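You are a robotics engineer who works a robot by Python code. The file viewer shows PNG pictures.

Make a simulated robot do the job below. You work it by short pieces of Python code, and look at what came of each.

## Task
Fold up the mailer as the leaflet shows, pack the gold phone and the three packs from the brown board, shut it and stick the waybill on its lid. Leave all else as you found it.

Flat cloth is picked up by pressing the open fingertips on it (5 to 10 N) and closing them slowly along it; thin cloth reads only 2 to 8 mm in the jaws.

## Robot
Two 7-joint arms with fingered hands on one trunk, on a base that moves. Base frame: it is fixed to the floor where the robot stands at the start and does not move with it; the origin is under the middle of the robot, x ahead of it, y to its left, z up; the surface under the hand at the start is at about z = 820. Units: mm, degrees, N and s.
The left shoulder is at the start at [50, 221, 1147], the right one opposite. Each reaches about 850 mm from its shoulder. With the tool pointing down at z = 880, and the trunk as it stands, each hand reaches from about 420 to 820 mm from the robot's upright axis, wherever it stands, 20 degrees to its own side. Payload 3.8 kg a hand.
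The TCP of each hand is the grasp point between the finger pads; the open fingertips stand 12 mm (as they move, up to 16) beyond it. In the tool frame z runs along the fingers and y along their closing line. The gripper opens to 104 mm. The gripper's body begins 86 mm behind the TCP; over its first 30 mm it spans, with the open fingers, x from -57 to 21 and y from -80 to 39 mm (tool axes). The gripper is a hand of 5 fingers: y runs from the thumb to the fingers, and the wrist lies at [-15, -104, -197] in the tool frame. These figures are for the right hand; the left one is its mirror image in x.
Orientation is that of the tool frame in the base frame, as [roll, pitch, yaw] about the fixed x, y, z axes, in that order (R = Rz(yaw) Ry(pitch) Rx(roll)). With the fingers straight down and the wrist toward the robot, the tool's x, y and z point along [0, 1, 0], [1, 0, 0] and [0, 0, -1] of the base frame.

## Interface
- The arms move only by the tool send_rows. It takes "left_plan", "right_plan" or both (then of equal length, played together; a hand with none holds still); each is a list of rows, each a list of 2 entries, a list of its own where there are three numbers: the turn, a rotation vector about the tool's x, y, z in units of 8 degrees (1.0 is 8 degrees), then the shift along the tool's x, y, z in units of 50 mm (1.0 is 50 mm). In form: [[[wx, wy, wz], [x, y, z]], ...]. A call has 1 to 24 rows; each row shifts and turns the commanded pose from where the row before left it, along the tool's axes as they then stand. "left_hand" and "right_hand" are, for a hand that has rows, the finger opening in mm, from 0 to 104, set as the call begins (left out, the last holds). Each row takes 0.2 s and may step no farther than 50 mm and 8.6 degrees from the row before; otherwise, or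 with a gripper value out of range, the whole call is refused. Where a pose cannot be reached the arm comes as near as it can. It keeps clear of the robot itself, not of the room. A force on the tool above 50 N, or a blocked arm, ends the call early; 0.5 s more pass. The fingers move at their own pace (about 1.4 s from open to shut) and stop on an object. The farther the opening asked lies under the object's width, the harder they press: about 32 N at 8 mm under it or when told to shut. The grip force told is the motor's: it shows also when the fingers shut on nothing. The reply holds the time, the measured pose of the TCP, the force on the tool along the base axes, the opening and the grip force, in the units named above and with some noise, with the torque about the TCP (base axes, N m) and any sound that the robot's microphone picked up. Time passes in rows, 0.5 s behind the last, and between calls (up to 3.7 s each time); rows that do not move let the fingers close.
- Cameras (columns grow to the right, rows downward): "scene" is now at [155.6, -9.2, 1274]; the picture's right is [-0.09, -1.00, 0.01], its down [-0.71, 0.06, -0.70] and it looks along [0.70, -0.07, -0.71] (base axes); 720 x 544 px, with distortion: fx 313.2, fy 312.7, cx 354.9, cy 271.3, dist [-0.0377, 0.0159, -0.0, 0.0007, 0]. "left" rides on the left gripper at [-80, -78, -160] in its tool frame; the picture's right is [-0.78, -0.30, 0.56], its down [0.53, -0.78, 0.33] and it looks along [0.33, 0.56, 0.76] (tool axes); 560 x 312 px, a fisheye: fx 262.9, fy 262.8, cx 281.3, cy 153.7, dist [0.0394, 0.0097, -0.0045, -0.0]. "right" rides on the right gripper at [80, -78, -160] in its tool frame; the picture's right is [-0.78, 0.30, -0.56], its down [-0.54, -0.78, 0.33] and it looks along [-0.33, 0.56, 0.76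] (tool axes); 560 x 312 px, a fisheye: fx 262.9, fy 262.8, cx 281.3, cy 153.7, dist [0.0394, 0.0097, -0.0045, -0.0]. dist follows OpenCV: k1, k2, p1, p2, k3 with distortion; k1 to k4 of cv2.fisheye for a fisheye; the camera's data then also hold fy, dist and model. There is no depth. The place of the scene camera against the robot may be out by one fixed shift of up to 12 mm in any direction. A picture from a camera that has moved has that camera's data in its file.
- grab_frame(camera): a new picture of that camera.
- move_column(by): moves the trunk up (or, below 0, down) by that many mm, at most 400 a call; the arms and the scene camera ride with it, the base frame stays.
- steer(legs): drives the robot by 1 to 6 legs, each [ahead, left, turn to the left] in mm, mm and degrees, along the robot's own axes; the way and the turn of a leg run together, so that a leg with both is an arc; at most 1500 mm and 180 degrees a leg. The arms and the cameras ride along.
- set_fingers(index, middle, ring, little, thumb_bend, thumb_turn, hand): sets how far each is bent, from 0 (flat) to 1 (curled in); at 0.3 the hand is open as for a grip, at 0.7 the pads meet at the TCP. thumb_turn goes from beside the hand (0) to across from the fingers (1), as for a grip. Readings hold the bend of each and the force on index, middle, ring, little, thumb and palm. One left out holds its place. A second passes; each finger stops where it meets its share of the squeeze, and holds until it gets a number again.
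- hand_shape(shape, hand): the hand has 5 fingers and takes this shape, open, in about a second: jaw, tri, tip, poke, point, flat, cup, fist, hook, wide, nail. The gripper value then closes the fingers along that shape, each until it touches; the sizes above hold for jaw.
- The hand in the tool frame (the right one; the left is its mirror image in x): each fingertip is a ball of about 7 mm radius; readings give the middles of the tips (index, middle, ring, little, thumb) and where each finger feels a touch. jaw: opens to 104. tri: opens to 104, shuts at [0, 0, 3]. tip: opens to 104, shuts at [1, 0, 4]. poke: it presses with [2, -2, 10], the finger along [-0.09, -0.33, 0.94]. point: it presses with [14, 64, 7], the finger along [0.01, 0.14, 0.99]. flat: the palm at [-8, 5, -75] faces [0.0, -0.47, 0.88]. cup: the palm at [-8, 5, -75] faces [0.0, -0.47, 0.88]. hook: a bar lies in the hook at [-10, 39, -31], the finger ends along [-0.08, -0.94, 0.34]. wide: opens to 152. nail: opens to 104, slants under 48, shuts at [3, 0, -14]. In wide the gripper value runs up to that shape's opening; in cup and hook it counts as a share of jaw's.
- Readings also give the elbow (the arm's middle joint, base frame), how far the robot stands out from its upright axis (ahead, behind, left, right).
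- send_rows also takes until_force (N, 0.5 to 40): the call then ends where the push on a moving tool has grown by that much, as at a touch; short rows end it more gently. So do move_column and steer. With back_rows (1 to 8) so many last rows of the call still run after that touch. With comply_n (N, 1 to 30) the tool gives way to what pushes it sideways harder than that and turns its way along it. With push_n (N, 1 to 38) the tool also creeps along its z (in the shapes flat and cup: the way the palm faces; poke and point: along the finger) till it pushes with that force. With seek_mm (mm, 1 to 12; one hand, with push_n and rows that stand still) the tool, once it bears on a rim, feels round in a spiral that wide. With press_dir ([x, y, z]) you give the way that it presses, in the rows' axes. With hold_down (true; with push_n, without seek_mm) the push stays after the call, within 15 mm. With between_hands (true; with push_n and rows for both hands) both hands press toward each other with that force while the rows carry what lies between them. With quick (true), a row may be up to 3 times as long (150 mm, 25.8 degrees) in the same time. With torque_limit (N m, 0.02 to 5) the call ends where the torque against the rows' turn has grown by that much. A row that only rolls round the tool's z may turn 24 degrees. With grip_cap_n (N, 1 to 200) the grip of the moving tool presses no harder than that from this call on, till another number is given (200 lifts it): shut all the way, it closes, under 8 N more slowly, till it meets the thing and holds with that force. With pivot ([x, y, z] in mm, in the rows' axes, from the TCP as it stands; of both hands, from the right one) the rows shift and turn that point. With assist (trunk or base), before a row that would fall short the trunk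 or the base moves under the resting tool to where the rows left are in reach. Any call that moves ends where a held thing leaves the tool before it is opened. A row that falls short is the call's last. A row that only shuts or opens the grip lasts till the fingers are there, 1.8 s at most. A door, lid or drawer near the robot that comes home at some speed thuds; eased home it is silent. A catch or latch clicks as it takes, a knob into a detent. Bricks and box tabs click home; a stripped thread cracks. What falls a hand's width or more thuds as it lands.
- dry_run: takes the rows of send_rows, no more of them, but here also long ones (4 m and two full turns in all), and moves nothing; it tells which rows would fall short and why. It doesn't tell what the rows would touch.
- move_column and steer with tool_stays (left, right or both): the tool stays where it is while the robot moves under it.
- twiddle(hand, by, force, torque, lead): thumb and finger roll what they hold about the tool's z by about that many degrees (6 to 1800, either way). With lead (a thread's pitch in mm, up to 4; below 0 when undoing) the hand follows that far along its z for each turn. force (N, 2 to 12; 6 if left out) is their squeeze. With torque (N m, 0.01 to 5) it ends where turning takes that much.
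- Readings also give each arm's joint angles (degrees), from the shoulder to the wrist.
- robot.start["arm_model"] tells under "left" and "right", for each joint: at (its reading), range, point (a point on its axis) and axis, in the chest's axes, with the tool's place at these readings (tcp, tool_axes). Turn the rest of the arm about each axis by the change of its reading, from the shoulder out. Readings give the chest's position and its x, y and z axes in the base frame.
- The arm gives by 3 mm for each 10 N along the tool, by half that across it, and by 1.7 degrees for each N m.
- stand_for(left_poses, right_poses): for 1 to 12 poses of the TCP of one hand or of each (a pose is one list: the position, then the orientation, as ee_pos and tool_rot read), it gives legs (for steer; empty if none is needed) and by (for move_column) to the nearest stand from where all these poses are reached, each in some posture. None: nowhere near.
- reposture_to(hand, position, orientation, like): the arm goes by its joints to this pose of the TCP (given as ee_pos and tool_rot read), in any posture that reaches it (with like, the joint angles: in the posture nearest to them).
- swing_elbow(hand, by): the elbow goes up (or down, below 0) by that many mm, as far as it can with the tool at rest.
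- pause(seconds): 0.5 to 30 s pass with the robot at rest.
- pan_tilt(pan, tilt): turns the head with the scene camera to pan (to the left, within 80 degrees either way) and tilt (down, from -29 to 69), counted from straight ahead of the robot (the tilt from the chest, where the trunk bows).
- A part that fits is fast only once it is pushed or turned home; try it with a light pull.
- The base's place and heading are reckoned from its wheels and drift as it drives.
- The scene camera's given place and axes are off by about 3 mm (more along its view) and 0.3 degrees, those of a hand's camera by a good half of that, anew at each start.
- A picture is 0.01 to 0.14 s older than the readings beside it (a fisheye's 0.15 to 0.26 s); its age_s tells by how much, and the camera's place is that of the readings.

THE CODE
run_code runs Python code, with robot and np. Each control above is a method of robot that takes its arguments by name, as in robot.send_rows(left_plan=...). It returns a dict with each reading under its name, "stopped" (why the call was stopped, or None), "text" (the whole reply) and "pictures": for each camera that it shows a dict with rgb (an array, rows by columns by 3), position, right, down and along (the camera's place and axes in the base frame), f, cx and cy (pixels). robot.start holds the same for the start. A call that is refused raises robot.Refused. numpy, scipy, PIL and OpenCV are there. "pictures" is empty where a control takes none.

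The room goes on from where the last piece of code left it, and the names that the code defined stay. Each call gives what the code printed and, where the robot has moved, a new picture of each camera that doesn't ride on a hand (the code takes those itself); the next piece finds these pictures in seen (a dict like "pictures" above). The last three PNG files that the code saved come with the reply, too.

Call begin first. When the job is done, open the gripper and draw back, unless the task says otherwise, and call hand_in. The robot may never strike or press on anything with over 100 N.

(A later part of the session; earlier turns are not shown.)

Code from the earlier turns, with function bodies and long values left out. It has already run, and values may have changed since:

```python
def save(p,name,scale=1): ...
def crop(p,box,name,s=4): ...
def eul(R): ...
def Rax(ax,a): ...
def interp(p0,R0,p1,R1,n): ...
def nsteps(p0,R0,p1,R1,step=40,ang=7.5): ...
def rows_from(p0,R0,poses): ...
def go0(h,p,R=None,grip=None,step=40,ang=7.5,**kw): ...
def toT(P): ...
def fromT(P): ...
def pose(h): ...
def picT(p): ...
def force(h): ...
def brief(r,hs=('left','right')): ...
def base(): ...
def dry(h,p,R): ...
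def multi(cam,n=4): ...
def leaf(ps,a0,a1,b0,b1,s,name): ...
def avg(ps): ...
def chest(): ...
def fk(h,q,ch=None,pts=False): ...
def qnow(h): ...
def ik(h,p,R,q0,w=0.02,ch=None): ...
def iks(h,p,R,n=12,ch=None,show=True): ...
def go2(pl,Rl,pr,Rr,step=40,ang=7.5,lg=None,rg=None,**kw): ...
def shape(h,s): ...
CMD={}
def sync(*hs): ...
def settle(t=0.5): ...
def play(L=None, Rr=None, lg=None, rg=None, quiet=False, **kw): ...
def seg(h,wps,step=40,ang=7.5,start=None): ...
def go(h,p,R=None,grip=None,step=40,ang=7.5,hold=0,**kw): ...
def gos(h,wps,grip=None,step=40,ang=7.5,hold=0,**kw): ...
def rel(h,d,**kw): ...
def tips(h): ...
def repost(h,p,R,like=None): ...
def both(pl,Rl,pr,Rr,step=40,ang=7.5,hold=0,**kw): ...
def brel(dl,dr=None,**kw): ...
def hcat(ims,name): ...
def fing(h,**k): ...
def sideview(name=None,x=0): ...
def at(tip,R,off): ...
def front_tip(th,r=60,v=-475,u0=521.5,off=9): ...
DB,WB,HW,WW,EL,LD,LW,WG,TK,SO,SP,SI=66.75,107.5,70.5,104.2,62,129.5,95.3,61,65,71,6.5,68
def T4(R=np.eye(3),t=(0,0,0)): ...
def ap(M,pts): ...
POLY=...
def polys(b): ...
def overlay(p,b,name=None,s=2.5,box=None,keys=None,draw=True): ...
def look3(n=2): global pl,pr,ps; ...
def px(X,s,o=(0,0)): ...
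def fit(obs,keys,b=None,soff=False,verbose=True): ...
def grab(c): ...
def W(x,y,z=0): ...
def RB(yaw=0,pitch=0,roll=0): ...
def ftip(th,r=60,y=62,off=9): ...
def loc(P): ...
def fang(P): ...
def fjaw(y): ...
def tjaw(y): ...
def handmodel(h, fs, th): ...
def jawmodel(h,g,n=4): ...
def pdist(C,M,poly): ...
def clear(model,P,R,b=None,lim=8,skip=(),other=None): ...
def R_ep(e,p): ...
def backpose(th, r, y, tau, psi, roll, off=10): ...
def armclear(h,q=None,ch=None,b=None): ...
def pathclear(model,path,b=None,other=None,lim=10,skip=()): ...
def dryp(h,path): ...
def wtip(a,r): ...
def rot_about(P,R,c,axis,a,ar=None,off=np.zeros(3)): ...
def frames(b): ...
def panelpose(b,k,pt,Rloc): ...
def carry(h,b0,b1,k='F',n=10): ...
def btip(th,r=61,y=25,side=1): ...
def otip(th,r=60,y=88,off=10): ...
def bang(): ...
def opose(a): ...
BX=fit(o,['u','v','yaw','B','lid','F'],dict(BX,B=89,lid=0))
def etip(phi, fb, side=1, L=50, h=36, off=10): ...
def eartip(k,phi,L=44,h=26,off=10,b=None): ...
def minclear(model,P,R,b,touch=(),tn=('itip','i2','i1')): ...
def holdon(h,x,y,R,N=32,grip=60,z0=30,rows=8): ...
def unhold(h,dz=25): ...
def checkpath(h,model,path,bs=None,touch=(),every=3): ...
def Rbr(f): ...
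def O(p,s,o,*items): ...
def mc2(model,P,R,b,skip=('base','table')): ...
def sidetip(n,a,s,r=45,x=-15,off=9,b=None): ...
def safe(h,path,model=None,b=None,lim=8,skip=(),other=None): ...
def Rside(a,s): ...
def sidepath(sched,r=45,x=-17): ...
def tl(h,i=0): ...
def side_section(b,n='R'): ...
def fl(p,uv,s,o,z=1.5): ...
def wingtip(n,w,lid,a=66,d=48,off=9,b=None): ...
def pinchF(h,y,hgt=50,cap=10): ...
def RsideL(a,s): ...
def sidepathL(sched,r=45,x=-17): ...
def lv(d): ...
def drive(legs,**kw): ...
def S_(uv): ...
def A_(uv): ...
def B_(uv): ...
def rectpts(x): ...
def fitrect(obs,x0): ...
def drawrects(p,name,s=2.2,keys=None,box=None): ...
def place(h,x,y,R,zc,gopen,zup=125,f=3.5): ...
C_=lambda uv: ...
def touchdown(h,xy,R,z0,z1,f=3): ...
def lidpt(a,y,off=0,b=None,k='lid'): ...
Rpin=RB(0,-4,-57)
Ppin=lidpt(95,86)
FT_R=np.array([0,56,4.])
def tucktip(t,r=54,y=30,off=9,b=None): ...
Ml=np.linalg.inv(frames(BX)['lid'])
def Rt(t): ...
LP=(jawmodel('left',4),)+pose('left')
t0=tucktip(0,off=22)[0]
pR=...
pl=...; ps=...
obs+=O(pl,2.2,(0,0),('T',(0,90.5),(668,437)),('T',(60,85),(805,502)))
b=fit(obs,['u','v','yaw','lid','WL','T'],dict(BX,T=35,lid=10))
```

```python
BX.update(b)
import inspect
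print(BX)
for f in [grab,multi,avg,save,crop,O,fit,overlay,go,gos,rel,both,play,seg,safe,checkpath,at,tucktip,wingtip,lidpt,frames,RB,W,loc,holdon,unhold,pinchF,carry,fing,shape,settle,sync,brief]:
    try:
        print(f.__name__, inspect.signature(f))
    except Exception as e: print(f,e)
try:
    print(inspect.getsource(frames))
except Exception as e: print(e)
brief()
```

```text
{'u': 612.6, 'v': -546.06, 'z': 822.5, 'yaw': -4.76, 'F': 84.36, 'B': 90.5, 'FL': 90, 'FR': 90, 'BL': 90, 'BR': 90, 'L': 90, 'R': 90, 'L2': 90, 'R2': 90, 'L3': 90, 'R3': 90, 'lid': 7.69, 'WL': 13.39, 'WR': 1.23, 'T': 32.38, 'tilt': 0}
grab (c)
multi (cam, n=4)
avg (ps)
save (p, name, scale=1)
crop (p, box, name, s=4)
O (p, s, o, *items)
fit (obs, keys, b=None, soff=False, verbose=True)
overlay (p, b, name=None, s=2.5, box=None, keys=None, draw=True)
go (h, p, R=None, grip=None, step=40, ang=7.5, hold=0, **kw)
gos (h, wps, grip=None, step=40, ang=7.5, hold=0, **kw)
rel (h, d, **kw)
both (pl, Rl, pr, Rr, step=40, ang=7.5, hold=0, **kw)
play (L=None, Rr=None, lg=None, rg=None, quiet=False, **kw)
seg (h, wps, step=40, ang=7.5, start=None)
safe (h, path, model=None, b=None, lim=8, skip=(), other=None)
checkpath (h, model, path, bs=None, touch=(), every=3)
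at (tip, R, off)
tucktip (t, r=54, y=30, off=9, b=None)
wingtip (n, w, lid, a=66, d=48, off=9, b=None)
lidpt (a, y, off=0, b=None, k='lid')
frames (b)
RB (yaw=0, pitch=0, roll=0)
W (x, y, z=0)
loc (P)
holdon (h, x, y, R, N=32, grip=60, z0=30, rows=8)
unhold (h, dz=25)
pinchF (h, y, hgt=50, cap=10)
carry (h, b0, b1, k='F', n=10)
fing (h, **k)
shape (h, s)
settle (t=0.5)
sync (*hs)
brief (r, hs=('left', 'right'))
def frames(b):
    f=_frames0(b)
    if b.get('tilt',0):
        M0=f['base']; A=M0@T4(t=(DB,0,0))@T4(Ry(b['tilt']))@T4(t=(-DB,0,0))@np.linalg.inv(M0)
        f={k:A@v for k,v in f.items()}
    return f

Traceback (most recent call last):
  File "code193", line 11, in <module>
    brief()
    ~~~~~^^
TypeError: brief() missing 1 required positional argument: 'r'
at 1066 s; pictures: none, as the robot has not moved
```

```python
ps=multi('scene',3); pl=multi('left',2); pr=multi('right',2)
overlay(ps,BX,'s.png',2.5,'auto')
save(pl,'l.png',2); save(pr,'r.png',2)
```

```text
Traceback (most recent call last):
  File "code195", line 2, in <module>
    overlay(ps,BX,'s.png',2.5,'auto')
    ~~~~~~~^^^^^^^^^^^^^^^^^^^^^^^^^^
  File "code38", line 36, in overlay
    uv=proj(p,np.vstack(list(P.values()))); H,W=p['rgb'].shape[:2]
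  File "code2", line 9, in proj
    c=(P-np.array(p['position']))@camR(p).T
                  ~^^^^^^^^^^^^
TypeError: list indices must be integers or slices, not str
at 1066 s; pictures: none, as the robot has not moved
```

```python
ps=avg(ps); pl=avg(pl); pr=avg(pr)
print(overlay(ps,BX,'s.png',2.5,'auto'))
save(pl,'l.png',2); save(pr,'r.png',2)
```

```text
s.png box (254, 156, 474, 338) s 5.495
<PIL.Image.Image image mode=RGB size=1208x1000 at 0x7F92380677F0>
at 1066 s; pictures: s.png, l.png, r.png
```

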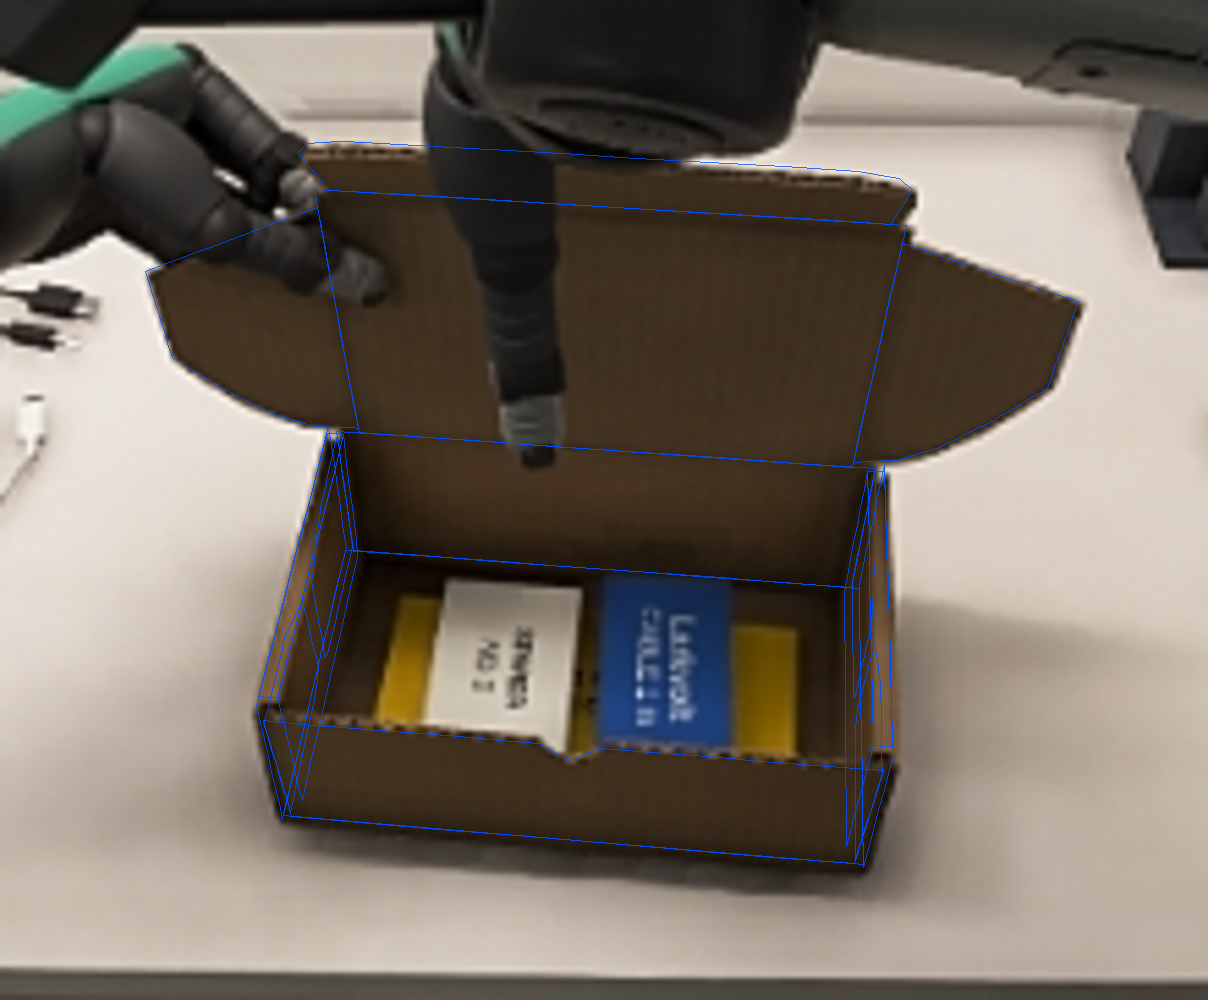

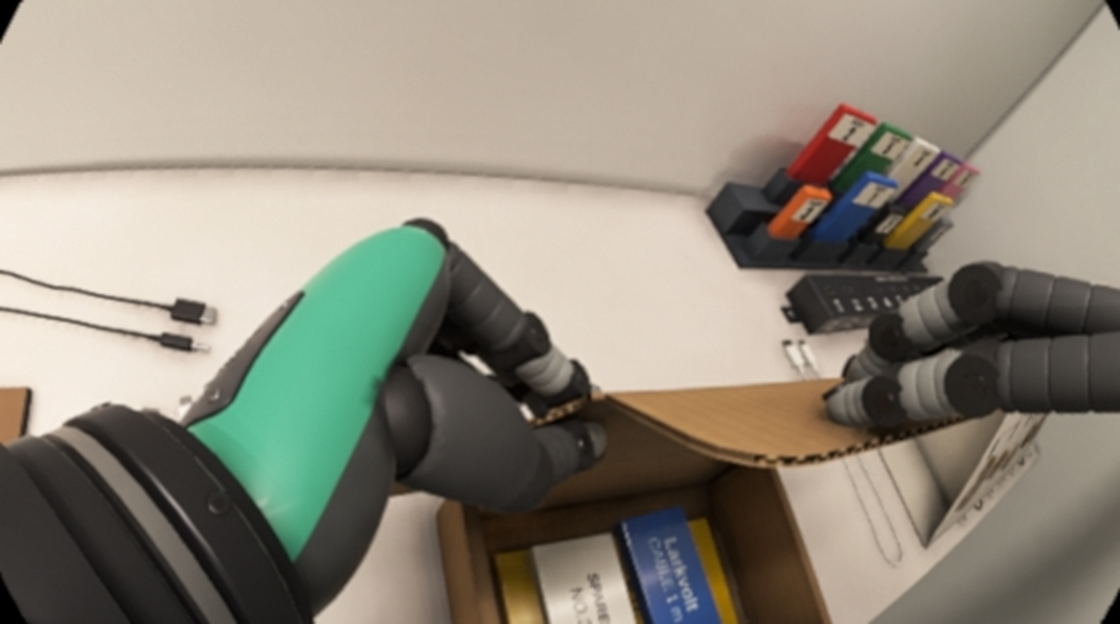

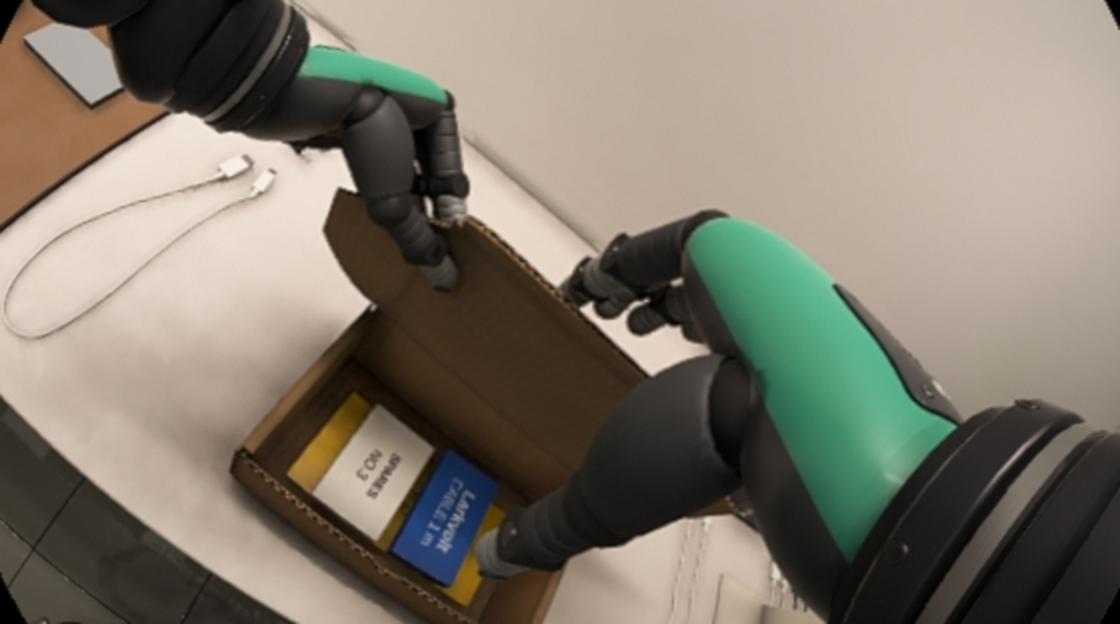

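```python
r=settle(0.5); brief(r)
def infr(k,P,b=None):
    M=frames(b or BX)[k]; return (np.asarray(P)-M[:3,3])@M[:3,:3]
print('R tips in T', infr('T',tips('right')).round(1))
print('L tips in lid', infr('lid',tips('left')).round(1))
print(CMD['right'][0],eul(CMD['right'][1]),FT_R)
print({k:np.array(v).round(1).tolist() for k,v in POLY.items() if k in('T','WL','lid','F')})
print(DB,HW,LD,LW,WW,WB,SO,SP)
```

```text
t 1066.3 stopped: None
  left [ 678.7 -465.7  987.7] [-173.2   57.    94.2] F [-4.1 -2.3 -0.1] M [-0.   -0.15 -0.09] gap 0.1 gf 16.0 ff [5.8, 3.0, 3.4, 1.1, 18.4, 0.1]
  right [ 585.8 -521.7 1057.3] [170.6  -0.2  96.7] F [3.4 3.6 2.6] M [ 0.07 -0.1   0.1 ] gap 95.0 gf 0.1 ff [4.5, 0.0, 0.0, 0.1, 0.0, 0.0]
R tips in T [[ 48.2  37.5  -4. ]
 [ 43.5  22.7 -12. ]
 [ 44.8   6.7 -16.1]
 [ 59.9  -9.8 -27. ]
 [104.2  11.1  83.7]]
L tips in lid [[ 98.9  79.7  -6.5]
 [ 82.7  88.7  -6.6]
 [ 71.9  99.9  -6.1]
 [ 65.8 119.2   0.6]
 [ 95.2  82.6   5.9]]
[ 583.51 -526.46 1057.41] [171.3    0.    96.56] [ 0. 56.  4.]
{'F': [[0.0, -104.2], [0.0, 104.2], [-70.5, 104.2], [-70.5, 10.0], [-59.5, 0.0], [-70.5, -10.0], [-70.5, -104.2]], 'lid': [[0.0, -95.3], [0.0, 95.3], [129.5, 95.3], [129.5, -95.3]], 'T': [[0.0, -90.5], [0.0, 90.5], [48.0, 90.5], [60.0, 85.0], [65.0, 73.0], [65.0, -73.0], [60.0, -85.0], [48.0, -90.5]], 'WL': [[3.0, 0.0], [7.0, 16.0], [17.0, 30.0], [35.0, 46.0], [56.0, 61.0], [101.0, 61.0], [121.5, 0.0]]}
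66.75 70.5 129.5 95.3 104.2 107.5 71 6.5
at 1066 s; pictures: scene
```

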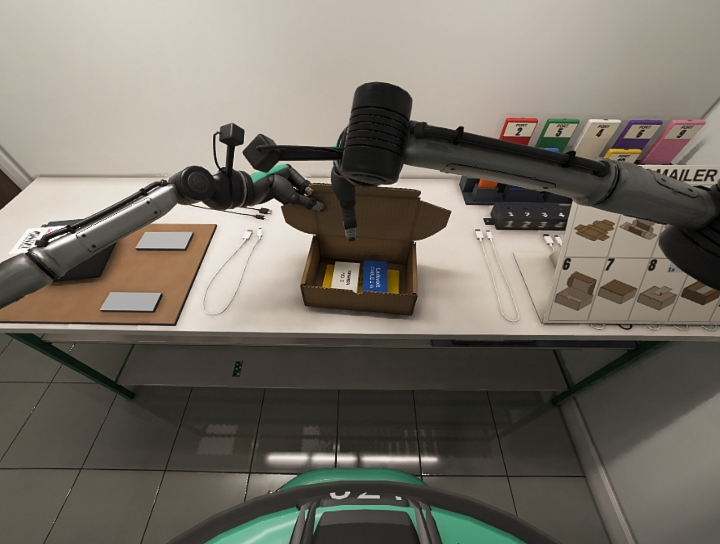

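```python
IX=tl('right',0); print(IX)
path=[]
for t in np.linspace(40,76,10):
    path.append(at(tucktip(t,r=49+ (t-40)/36*2,y=38+(t-40)/36*7,off=7)[0],RB(8,12-6*t/100),IX))
print(path[0][0].round(1),CMD['right'][0].round(1),path[-1][0].round(1))
p=seg('right',path,step=8,ang=3)
if safe('right',p):
    r=play(Rr=p+[p[-1]]*2); brief(r,('left',))
    b=dict(BX); b['T']=76
    ps=avg(multi('scene',2)); pl=avg(multi('left',2)); pr=avg(multi('right',2))
    overlay(ps,b,'s.png',2.5,'auto'); overlay(pl,b,'l.png',2.2,keys=['T','lid','F','R','L']); overlay(pr,b,'r.png',2.2,keys=['T','lid','F','WL'])
```

```text
[ 5.6 50.1  5.2]
[ 581.7 -517.9 1055.8] [ 583.5 -526.5 1057.4] [ 564.  -509.5 1032. ]
t 1069.1 stopped: None
  right [ 565.6 -507.5 1032.4] [171.9   0.1  93.1] F [ 2.8 -1.   4. ] M [ 0.02 -0.19 -0.13] gap 95.3 gf 0.0 ff [3.9, 0.1, 0.1, 0.0, 0.1, 0.0]
t 1069.1 stopped: None
  left [ 679.9 -464.8  987.7] [-173.4   56.9   93.9] F [-3.   0.7  0. ] M [ 0.04 -0.21 -0.14] gap 0.1 gf 16.5 ff [3.9, 4.1, 5.3, 1.3, 16.9, 0.1]
s.png box (254, 164, 474, 337) s 5.78
l.png box (0, 0, 560, 312) s 2.2
r.png box (0, 0, 560, 312) s 2.2
at 1069 s; pictures: scene, s.png, l.png, r.png
```

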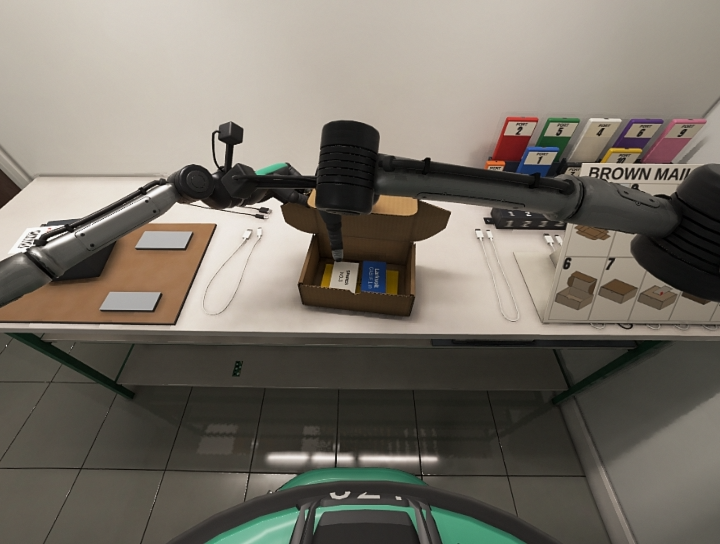

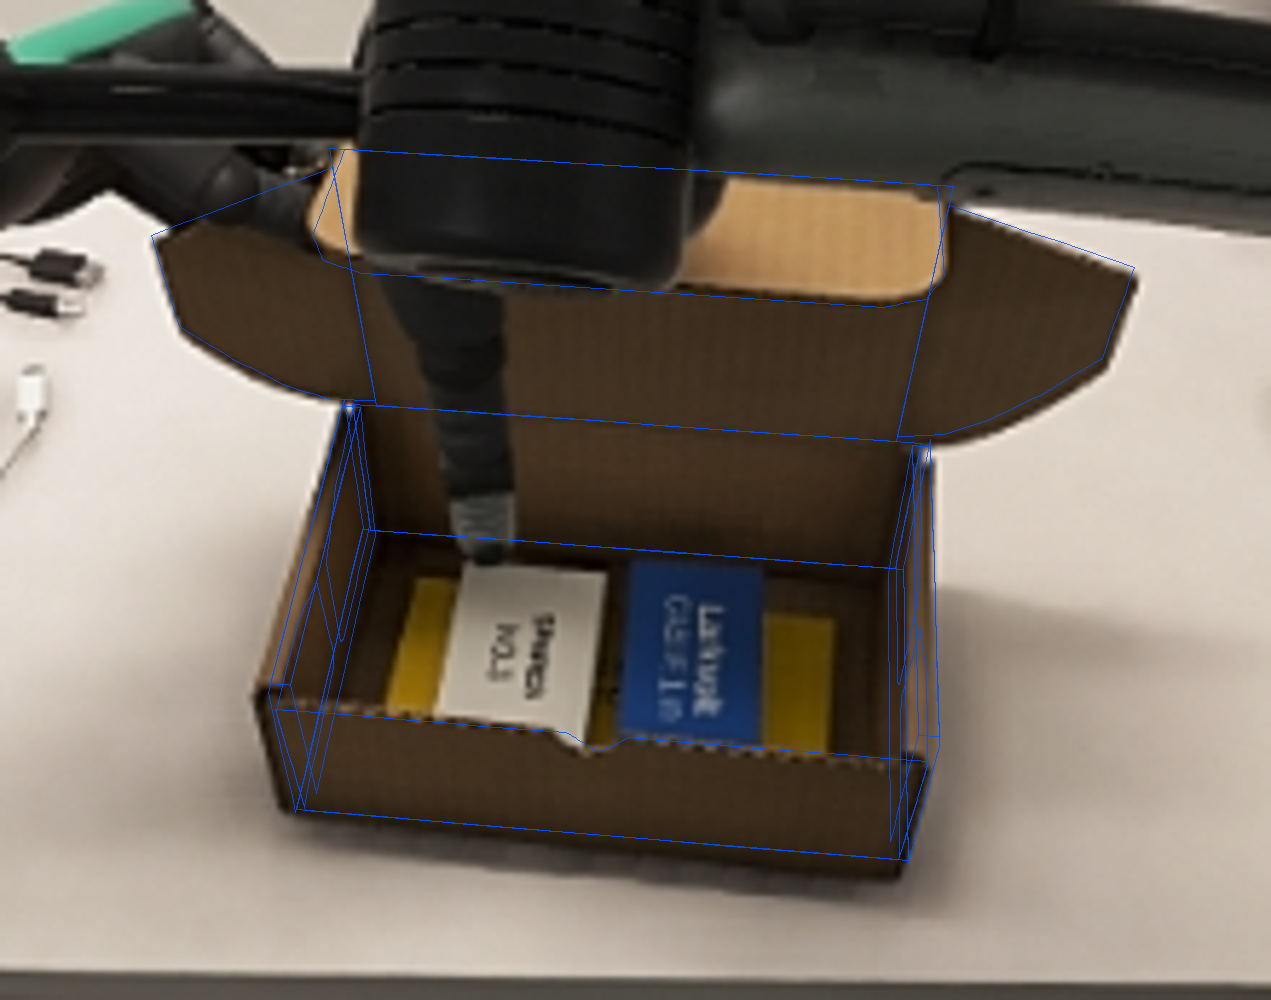

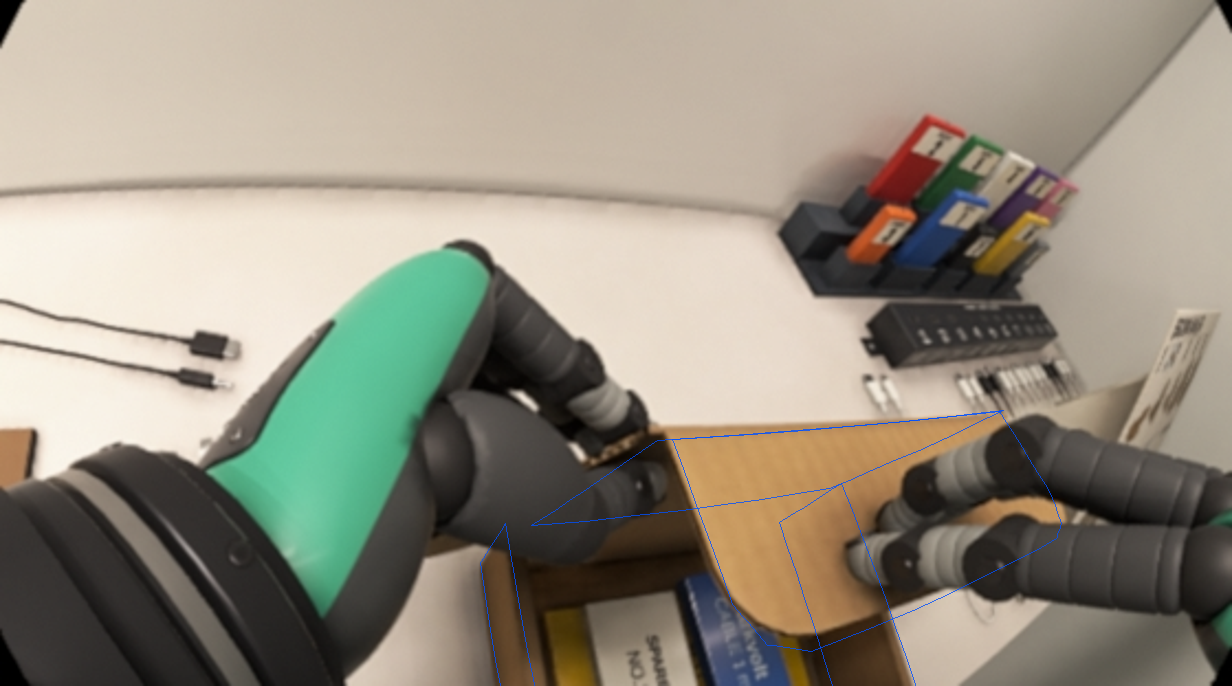

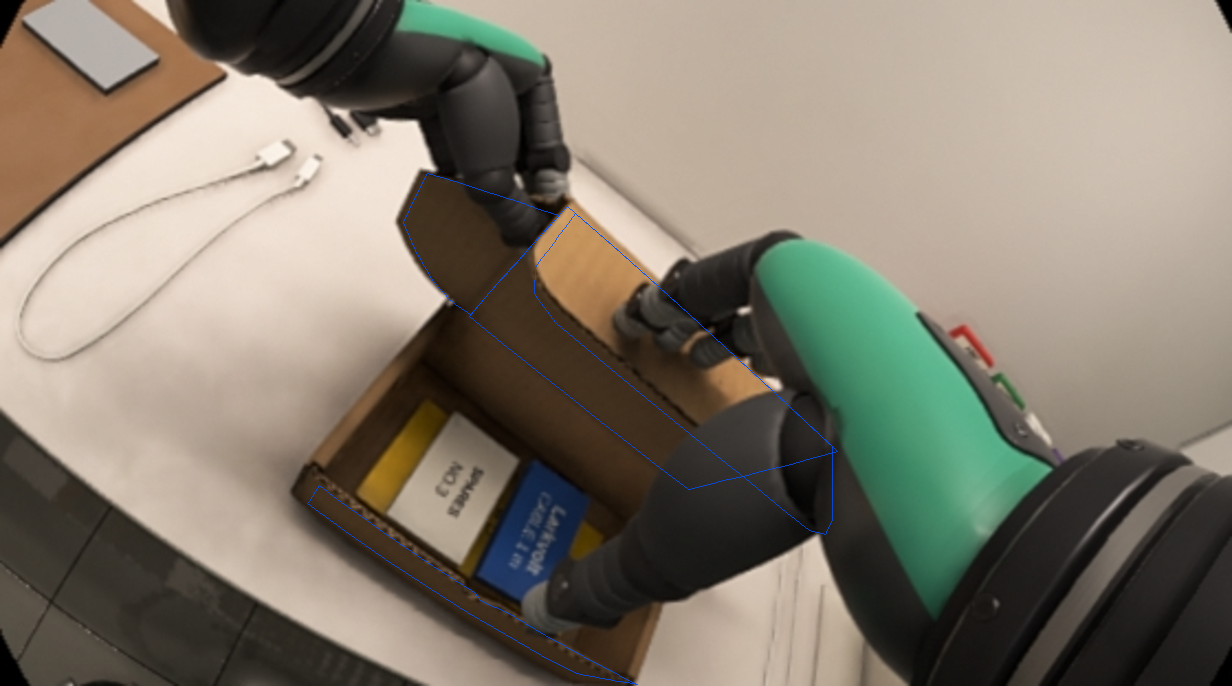

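```python
obs=O(ps,5.78,(254,164),('F',(0,104.2),(285,808)),('F',(0,-104.2),(900,875)),('WL',(101,61),(152,237)),('WL',(56,61),(181,328)),('WR',(101,-61),(1137,280)),('WR',(56,-61),(1105,368)),('T',(65,-73),(893,297)),('T',(48,-90.5),(942,270)))
obs+=O(pr,2.2,(0,0),('T',(0,90.5),(568,203)),('T',(48,90.5),(534,258)),('WL',(101,61),(422,171)),('WL',(56,61),(397,220)))
obs+=O(pl,2.2,(0,0),('T',(0,90.5),(668,430)),('T',(48,90.5),(718,582)))
b=fit(obs,['u','v','yaw','lid','T','WL','WR'],b); BX.update(b)
print('R tips in T', infr('T',tips('right')).round(1))
IX=tl('right',0)
path=[]
for t in np.linspace(BX['T']+4,104,9):
    path.append(at(tucktip(t,r=51,y=45,off=7.5)[0],RB(9,7),IX))
print(path[0][0].round(1),CMD['right'][0].round(1),path[-1][0].round(1))
p=seg('right',path,step=8,ang=3)
if safe('right',p):
    r=play(Rr=p+[p[-1]]*2); brief(r,('left',))
    b=dict(BX); b['T']=104
    ps=avg(multi('scene',2)); pl=avg(multi('left',2)); pr=avg(multi('right',2))
    overlay(ps,b,'s.png',2.5,'auto'); overlay(pl,b,'l.png',2.2,keys=['T','lid','F','R','L']); overlay(pr,b,'r.png',2.2,keys=['T','lid','F','WL'])
```

```text
{'u': 609.99, 'v': -543.13, 'yaw': -5.56, 'lid': 5.38, 'T': 78.25, 'WL': 17.25, 'WR': 4.7} rms 1.67 max 4.4 
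R tips in T [[ 51.8  45.6  -7.7]
 [ 44.3  29.1  -9.6]
 [ 43.1  13.1 -13.5]
 [ 47.   -3.2 -32. ]
 [155.3  22.9  15.5]]
[ 565.7 -508.4 1029.6] [ 564.  -509.5 1032. ] [ 565.9 -508.4 1010.2]
t 1071.7 stopped: None
  right [ 567.2 -504.5 1010.6] [172.3   0.   93.6] F [0.9 0.1 5.3] M [-0.02 -0.27  0.01] gap 94.8 gf 0.0 ff [0.0, 4.2, 0.0, 0.0, 0.1, 0.0]
t 1071.7 stopped: None
  left [ 681.6 -465.8  988.7] [-173.6   57.    93.9] F [ 1.2  0.5 -0.7] M [ 0.05 -0.25 -0.14] gap 0.1 gf 16.2 ff [4.4, 5.5, 5.4, 1.0, 15.8, 0.0]
s.png box (253, 162, 474, 339) s 5.65
l.png box (0, 0, 560, 312) s 2.2
r.png box (0, 0, 560, 312) s 2.2
at 1072 s; pictures: scene, s.png, l.png, r.png
```

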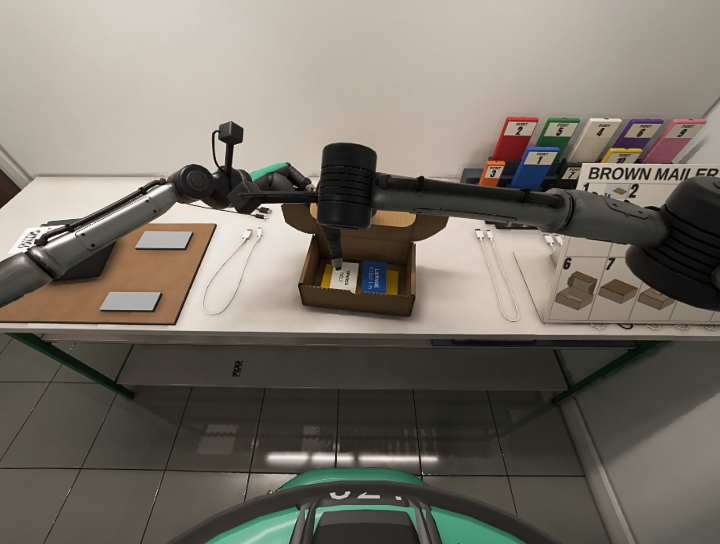

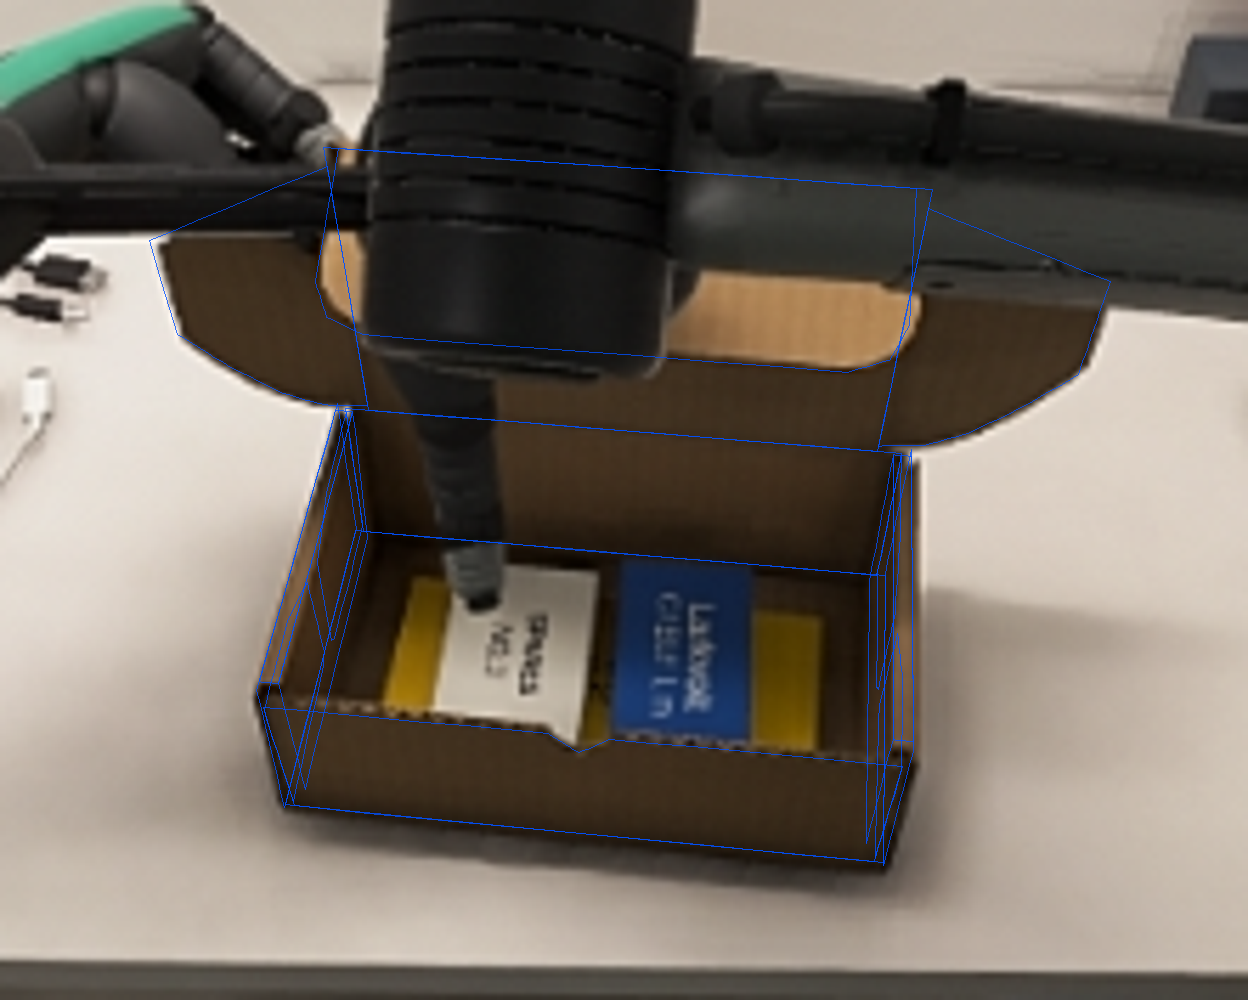

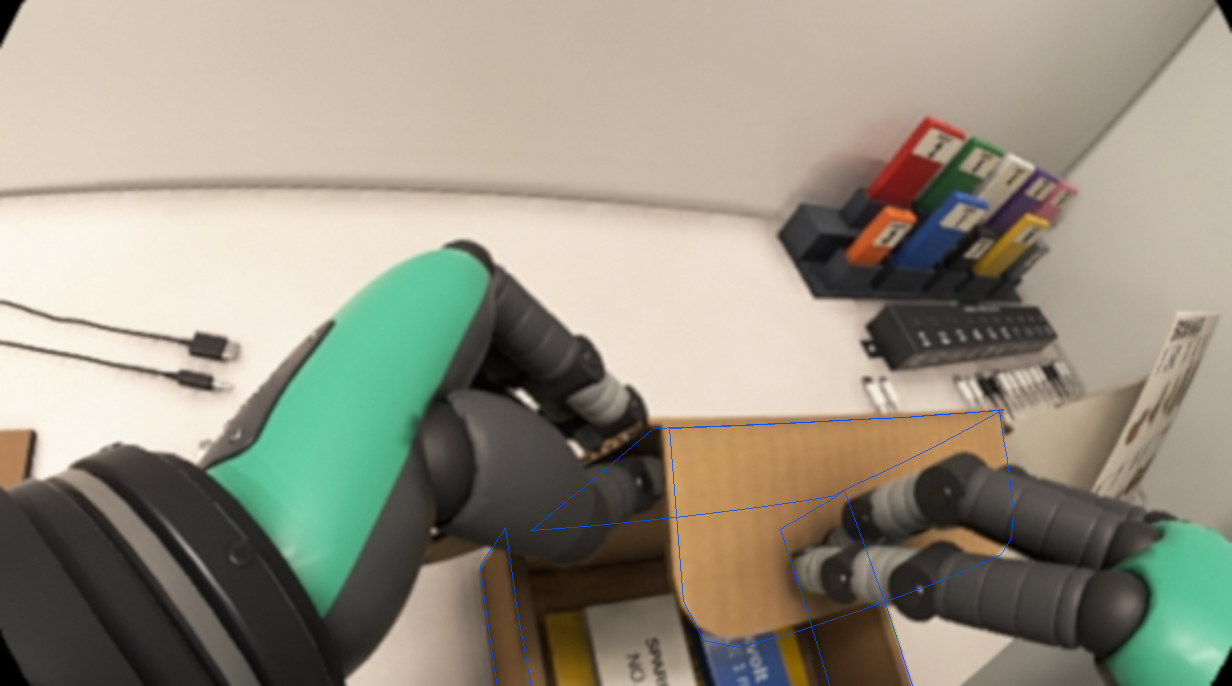

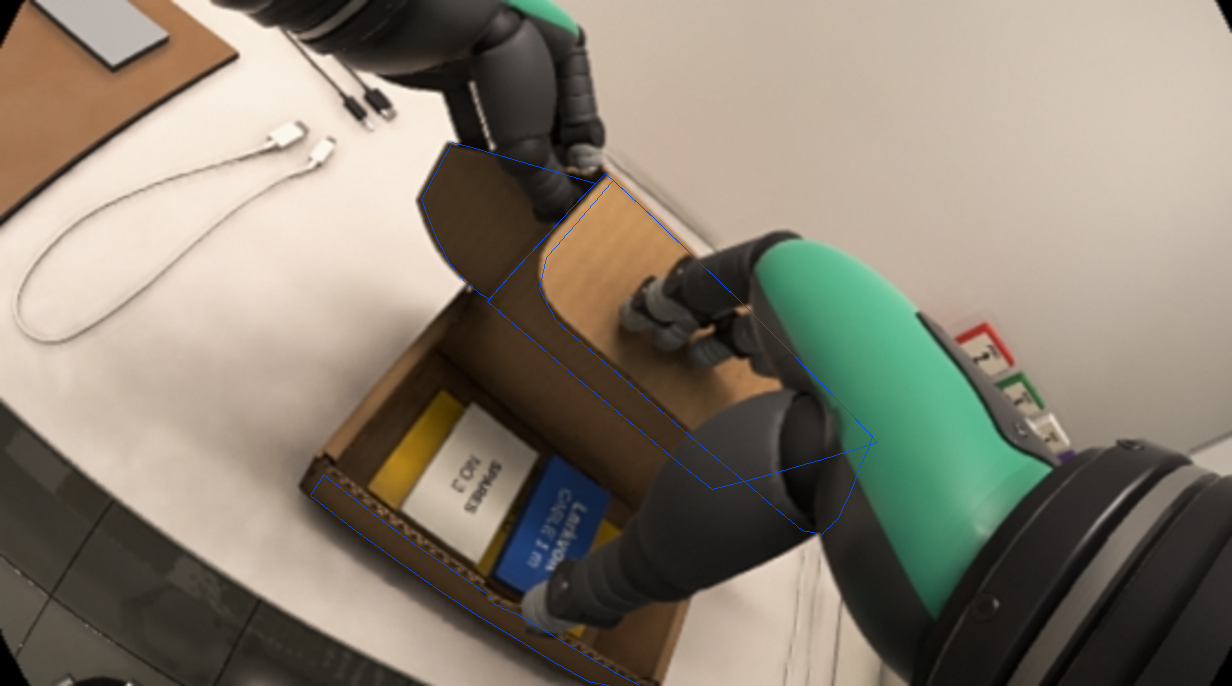

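```python
path=[at(tucktip(t,r=51,y=45,off=9)[0],RB(9,7),IX) for t in (95,80,65,55)]
P,R=path[-1]; path.append((P+[5,-20,25],R)); path.append((P+[5,-130,25],RB(25,7)))
p=seg('right',path,step=14,ang=5)
if safe('right',p):
    r=play(Rr=p+[p[-1]]*2); brief(r,('left',))
    b=dict(BX); b['T']=68
    ps=avg(multi('scene',2)); pl=avg(multi('left',2)); pr=avg(multi('right',2))
    overlay(ps,b,'s.png',2.5,'auto'); overlay(pl,b,'l.png',2.2,keys=['T','lid','F','R','L']); overlay(pr,b,'r.png',2.2,keys=['T','lid','F','WL','WR'])
```

```text
t 1075.5 stopped: None
  right [ 583.2 -637.9 1075.9] [173.    0.  109.4] F [-0.  -0.2  0.2] M [-0.04 -0.04  0.01] gap 94.3 gf 0.1 ff [0.1, 0.1, 0.0, 0.1, 0.1, 0.0]
t 1075.5 stopped: None
  left [ 681.7 -465.6  988.4] [-173.1   57.3   94.4] F [0.4 1.  0.1] M [-0.05 -0.05  0.  ] gap 0.1 gf 16.4 ff [8.5, 4.5, 1.7, 0.1, 14.5, 0.0]
s.png box (253, 162, 474, 339) s 5.65
l.png box (0, 0, 560, 312) s 2.2
r.png box (0, 0, 560, 312) s 2.2
at 1075 s; pictures: scene, s.png, l.png, r.png
```

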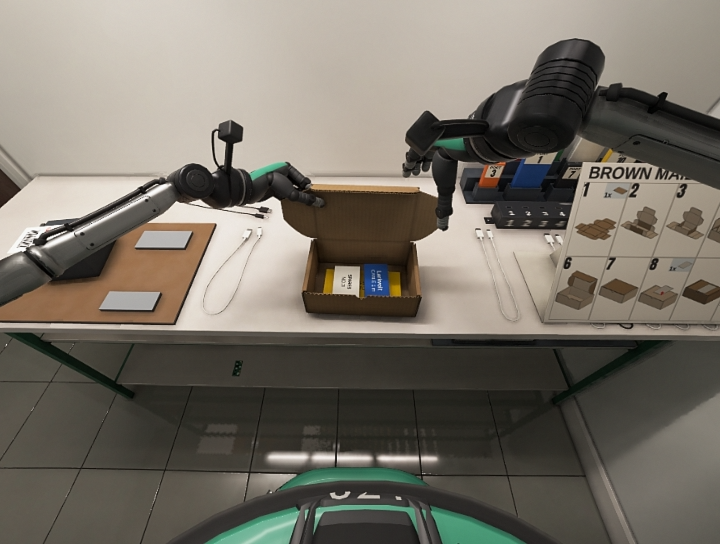

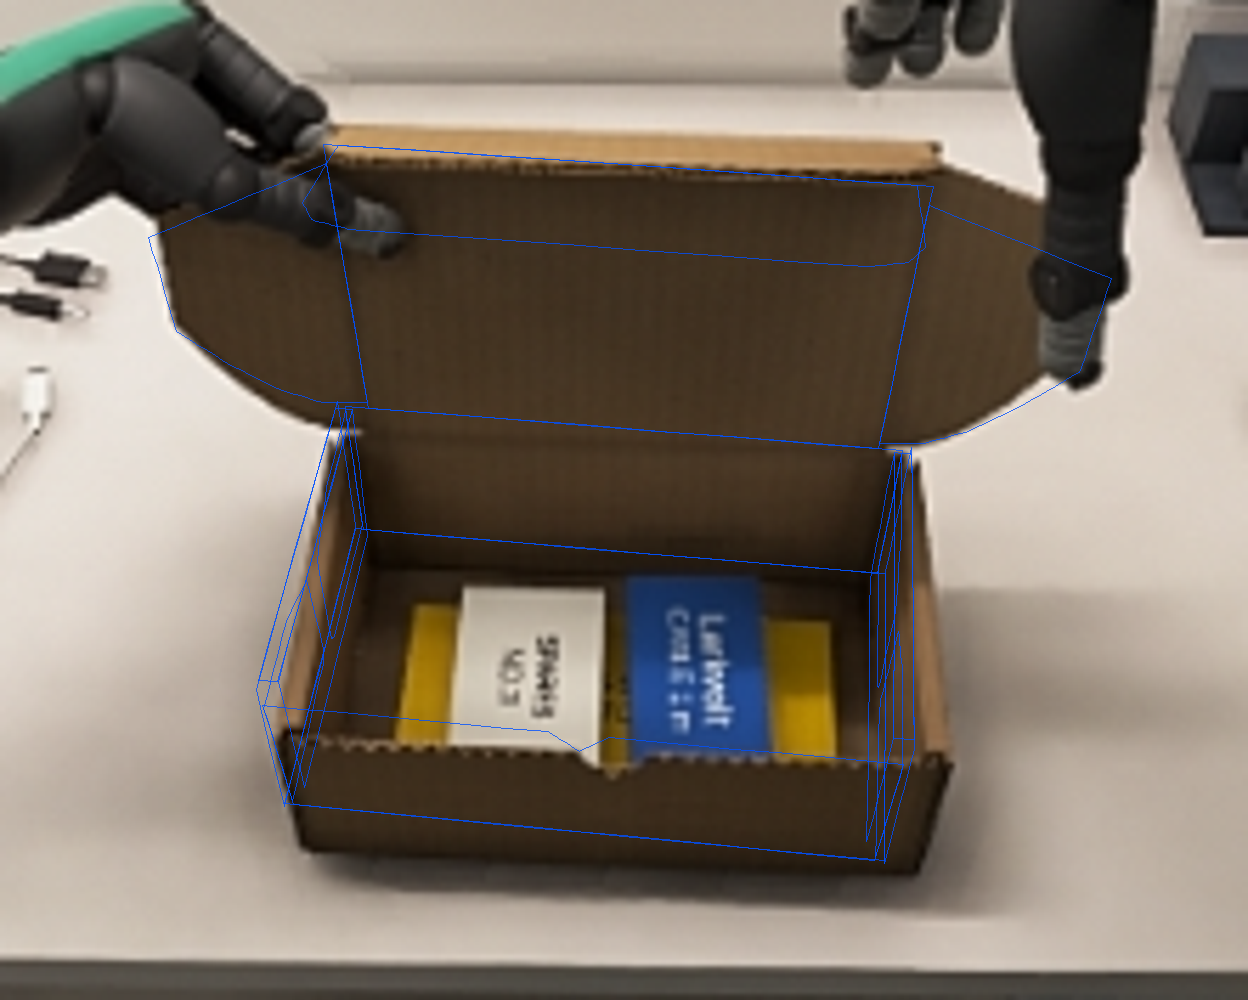

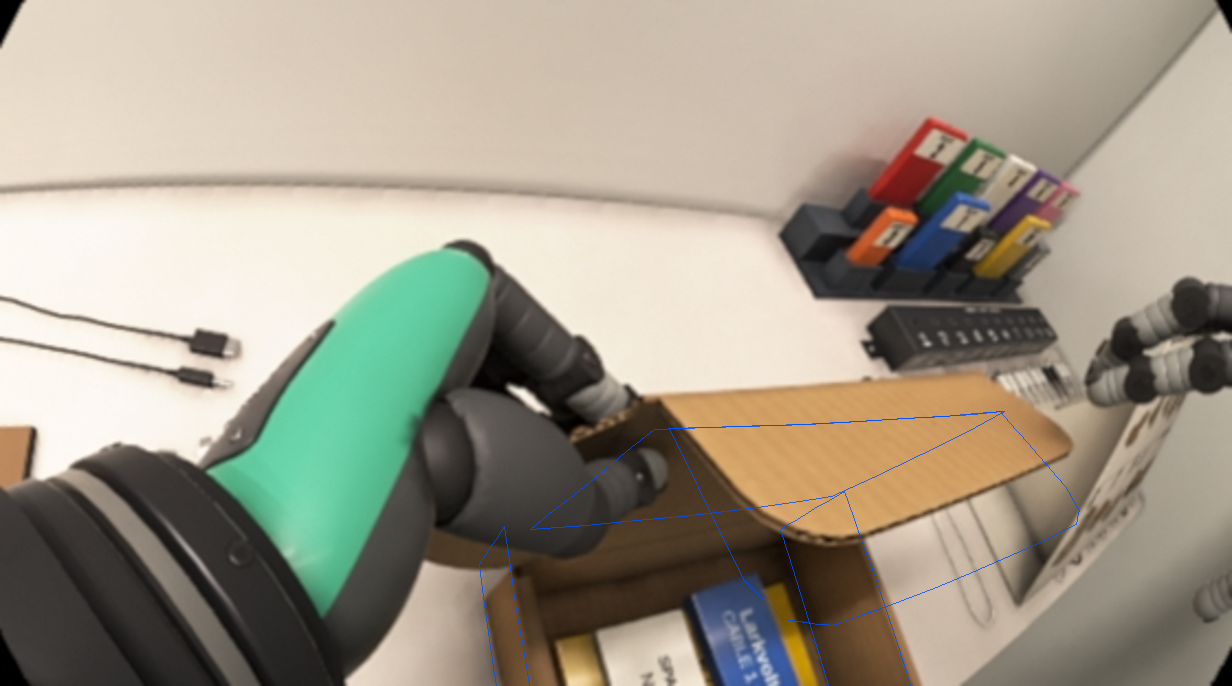

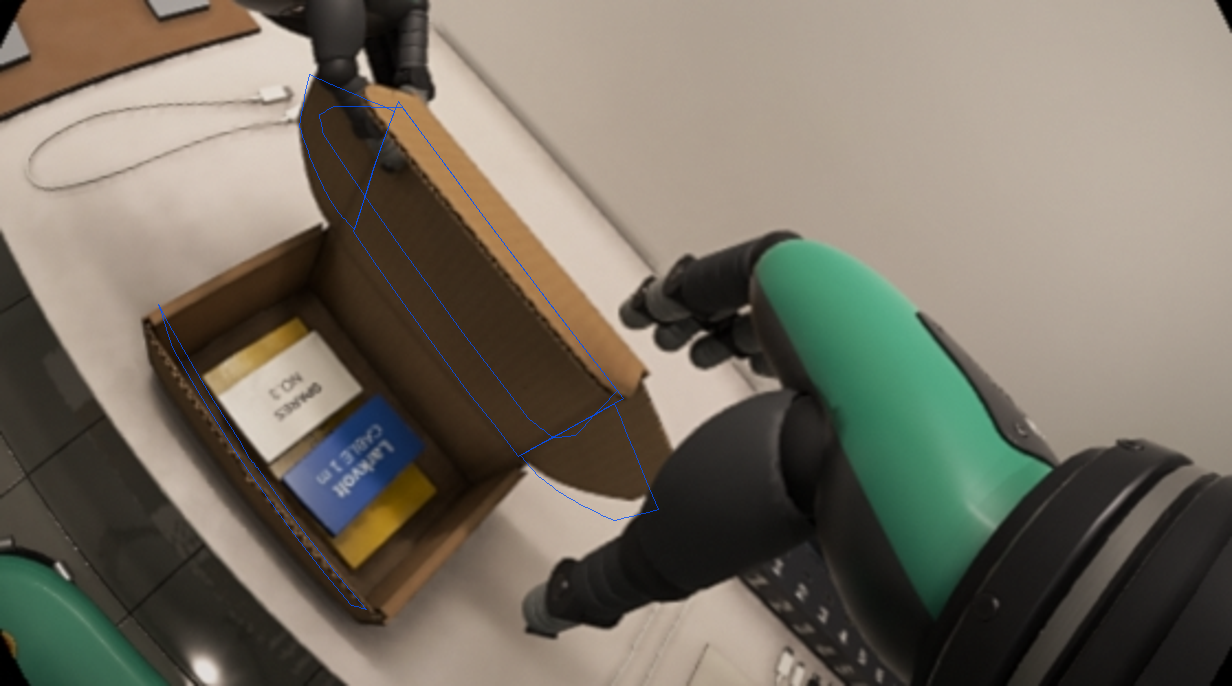

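```python
obs=O(ps,5.65,(253,162),('F',(0,104.2),(302,850)),('F',(0,-104.2),(918,872)),('F',(-70.5,104.2),(286,738)),('F',(-70.5,-104.2),(948,768)),('F',(-59.5,0),(615,772)),('WL',(56,61),(176,325)),('T',(0,-90.5),(925,143)),('lid',(129.5,-95.3),(941,146)),('lid',(0,95.3),(362,432)),('lid',(0,-95.3),(886,449)))
obs+=O(pr,2.2,(0,0),('lid',(129.5,-95.3),(647,374)),('WR',(56,-61),(635,498)),('WL',(56,61),(300,122)),('T',(65,-73),(590,372)),('F',(-70.5,104.2),(147,326)),('F',(-70.5,-104.2),(378,622)))
obs+=O(pl,2.2,(0,0),('T',(0,90.5),(660,400)),('T',(0,-90.5),(985,375)),('T',(65,73),(828,540)),('T',(60,-85),(1072,446)))
b=fit(obs,['u','v','yaw','lid','T','WL','WR','F'],b); BX.update(b)
overlay(ps,b,'s.png',2.5,'auto'); overlay(pl,b,'l.png',2.2,keys=['T','lid','F','R','L']); overlay(pr,b,'r.png',2.2,keys=['T','lid','F','WL','WR'])
print('L tips in lid', infr('lid',tips('left')).round(1))
```

```text
{'u': 599.19, 'v': -547.3, 'yaw': -2.12, 'lid': -6.95, 'T': 70.29, 'WL': 9.58, 'WR': -6.32, 'F': 87.71} rms 2.2 max 10.3 
s.png box (254, 158, 472, 341) s 5.464
l.png box (0, 0, 560, 312) s 2.2
r.png box (0, 0, 560, 312) s 2.2
L tips in lid [[ 98.2  78.3  -7.1]
 [ 85.1  87.8  -7.4]
 [ 74.   99.5  -6.7]
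 [ 66.7 118.9  -4.4]
 [ 94.2  82.    6.9]]
at 1075 s; pictures: s.png, l.png, r.png
```

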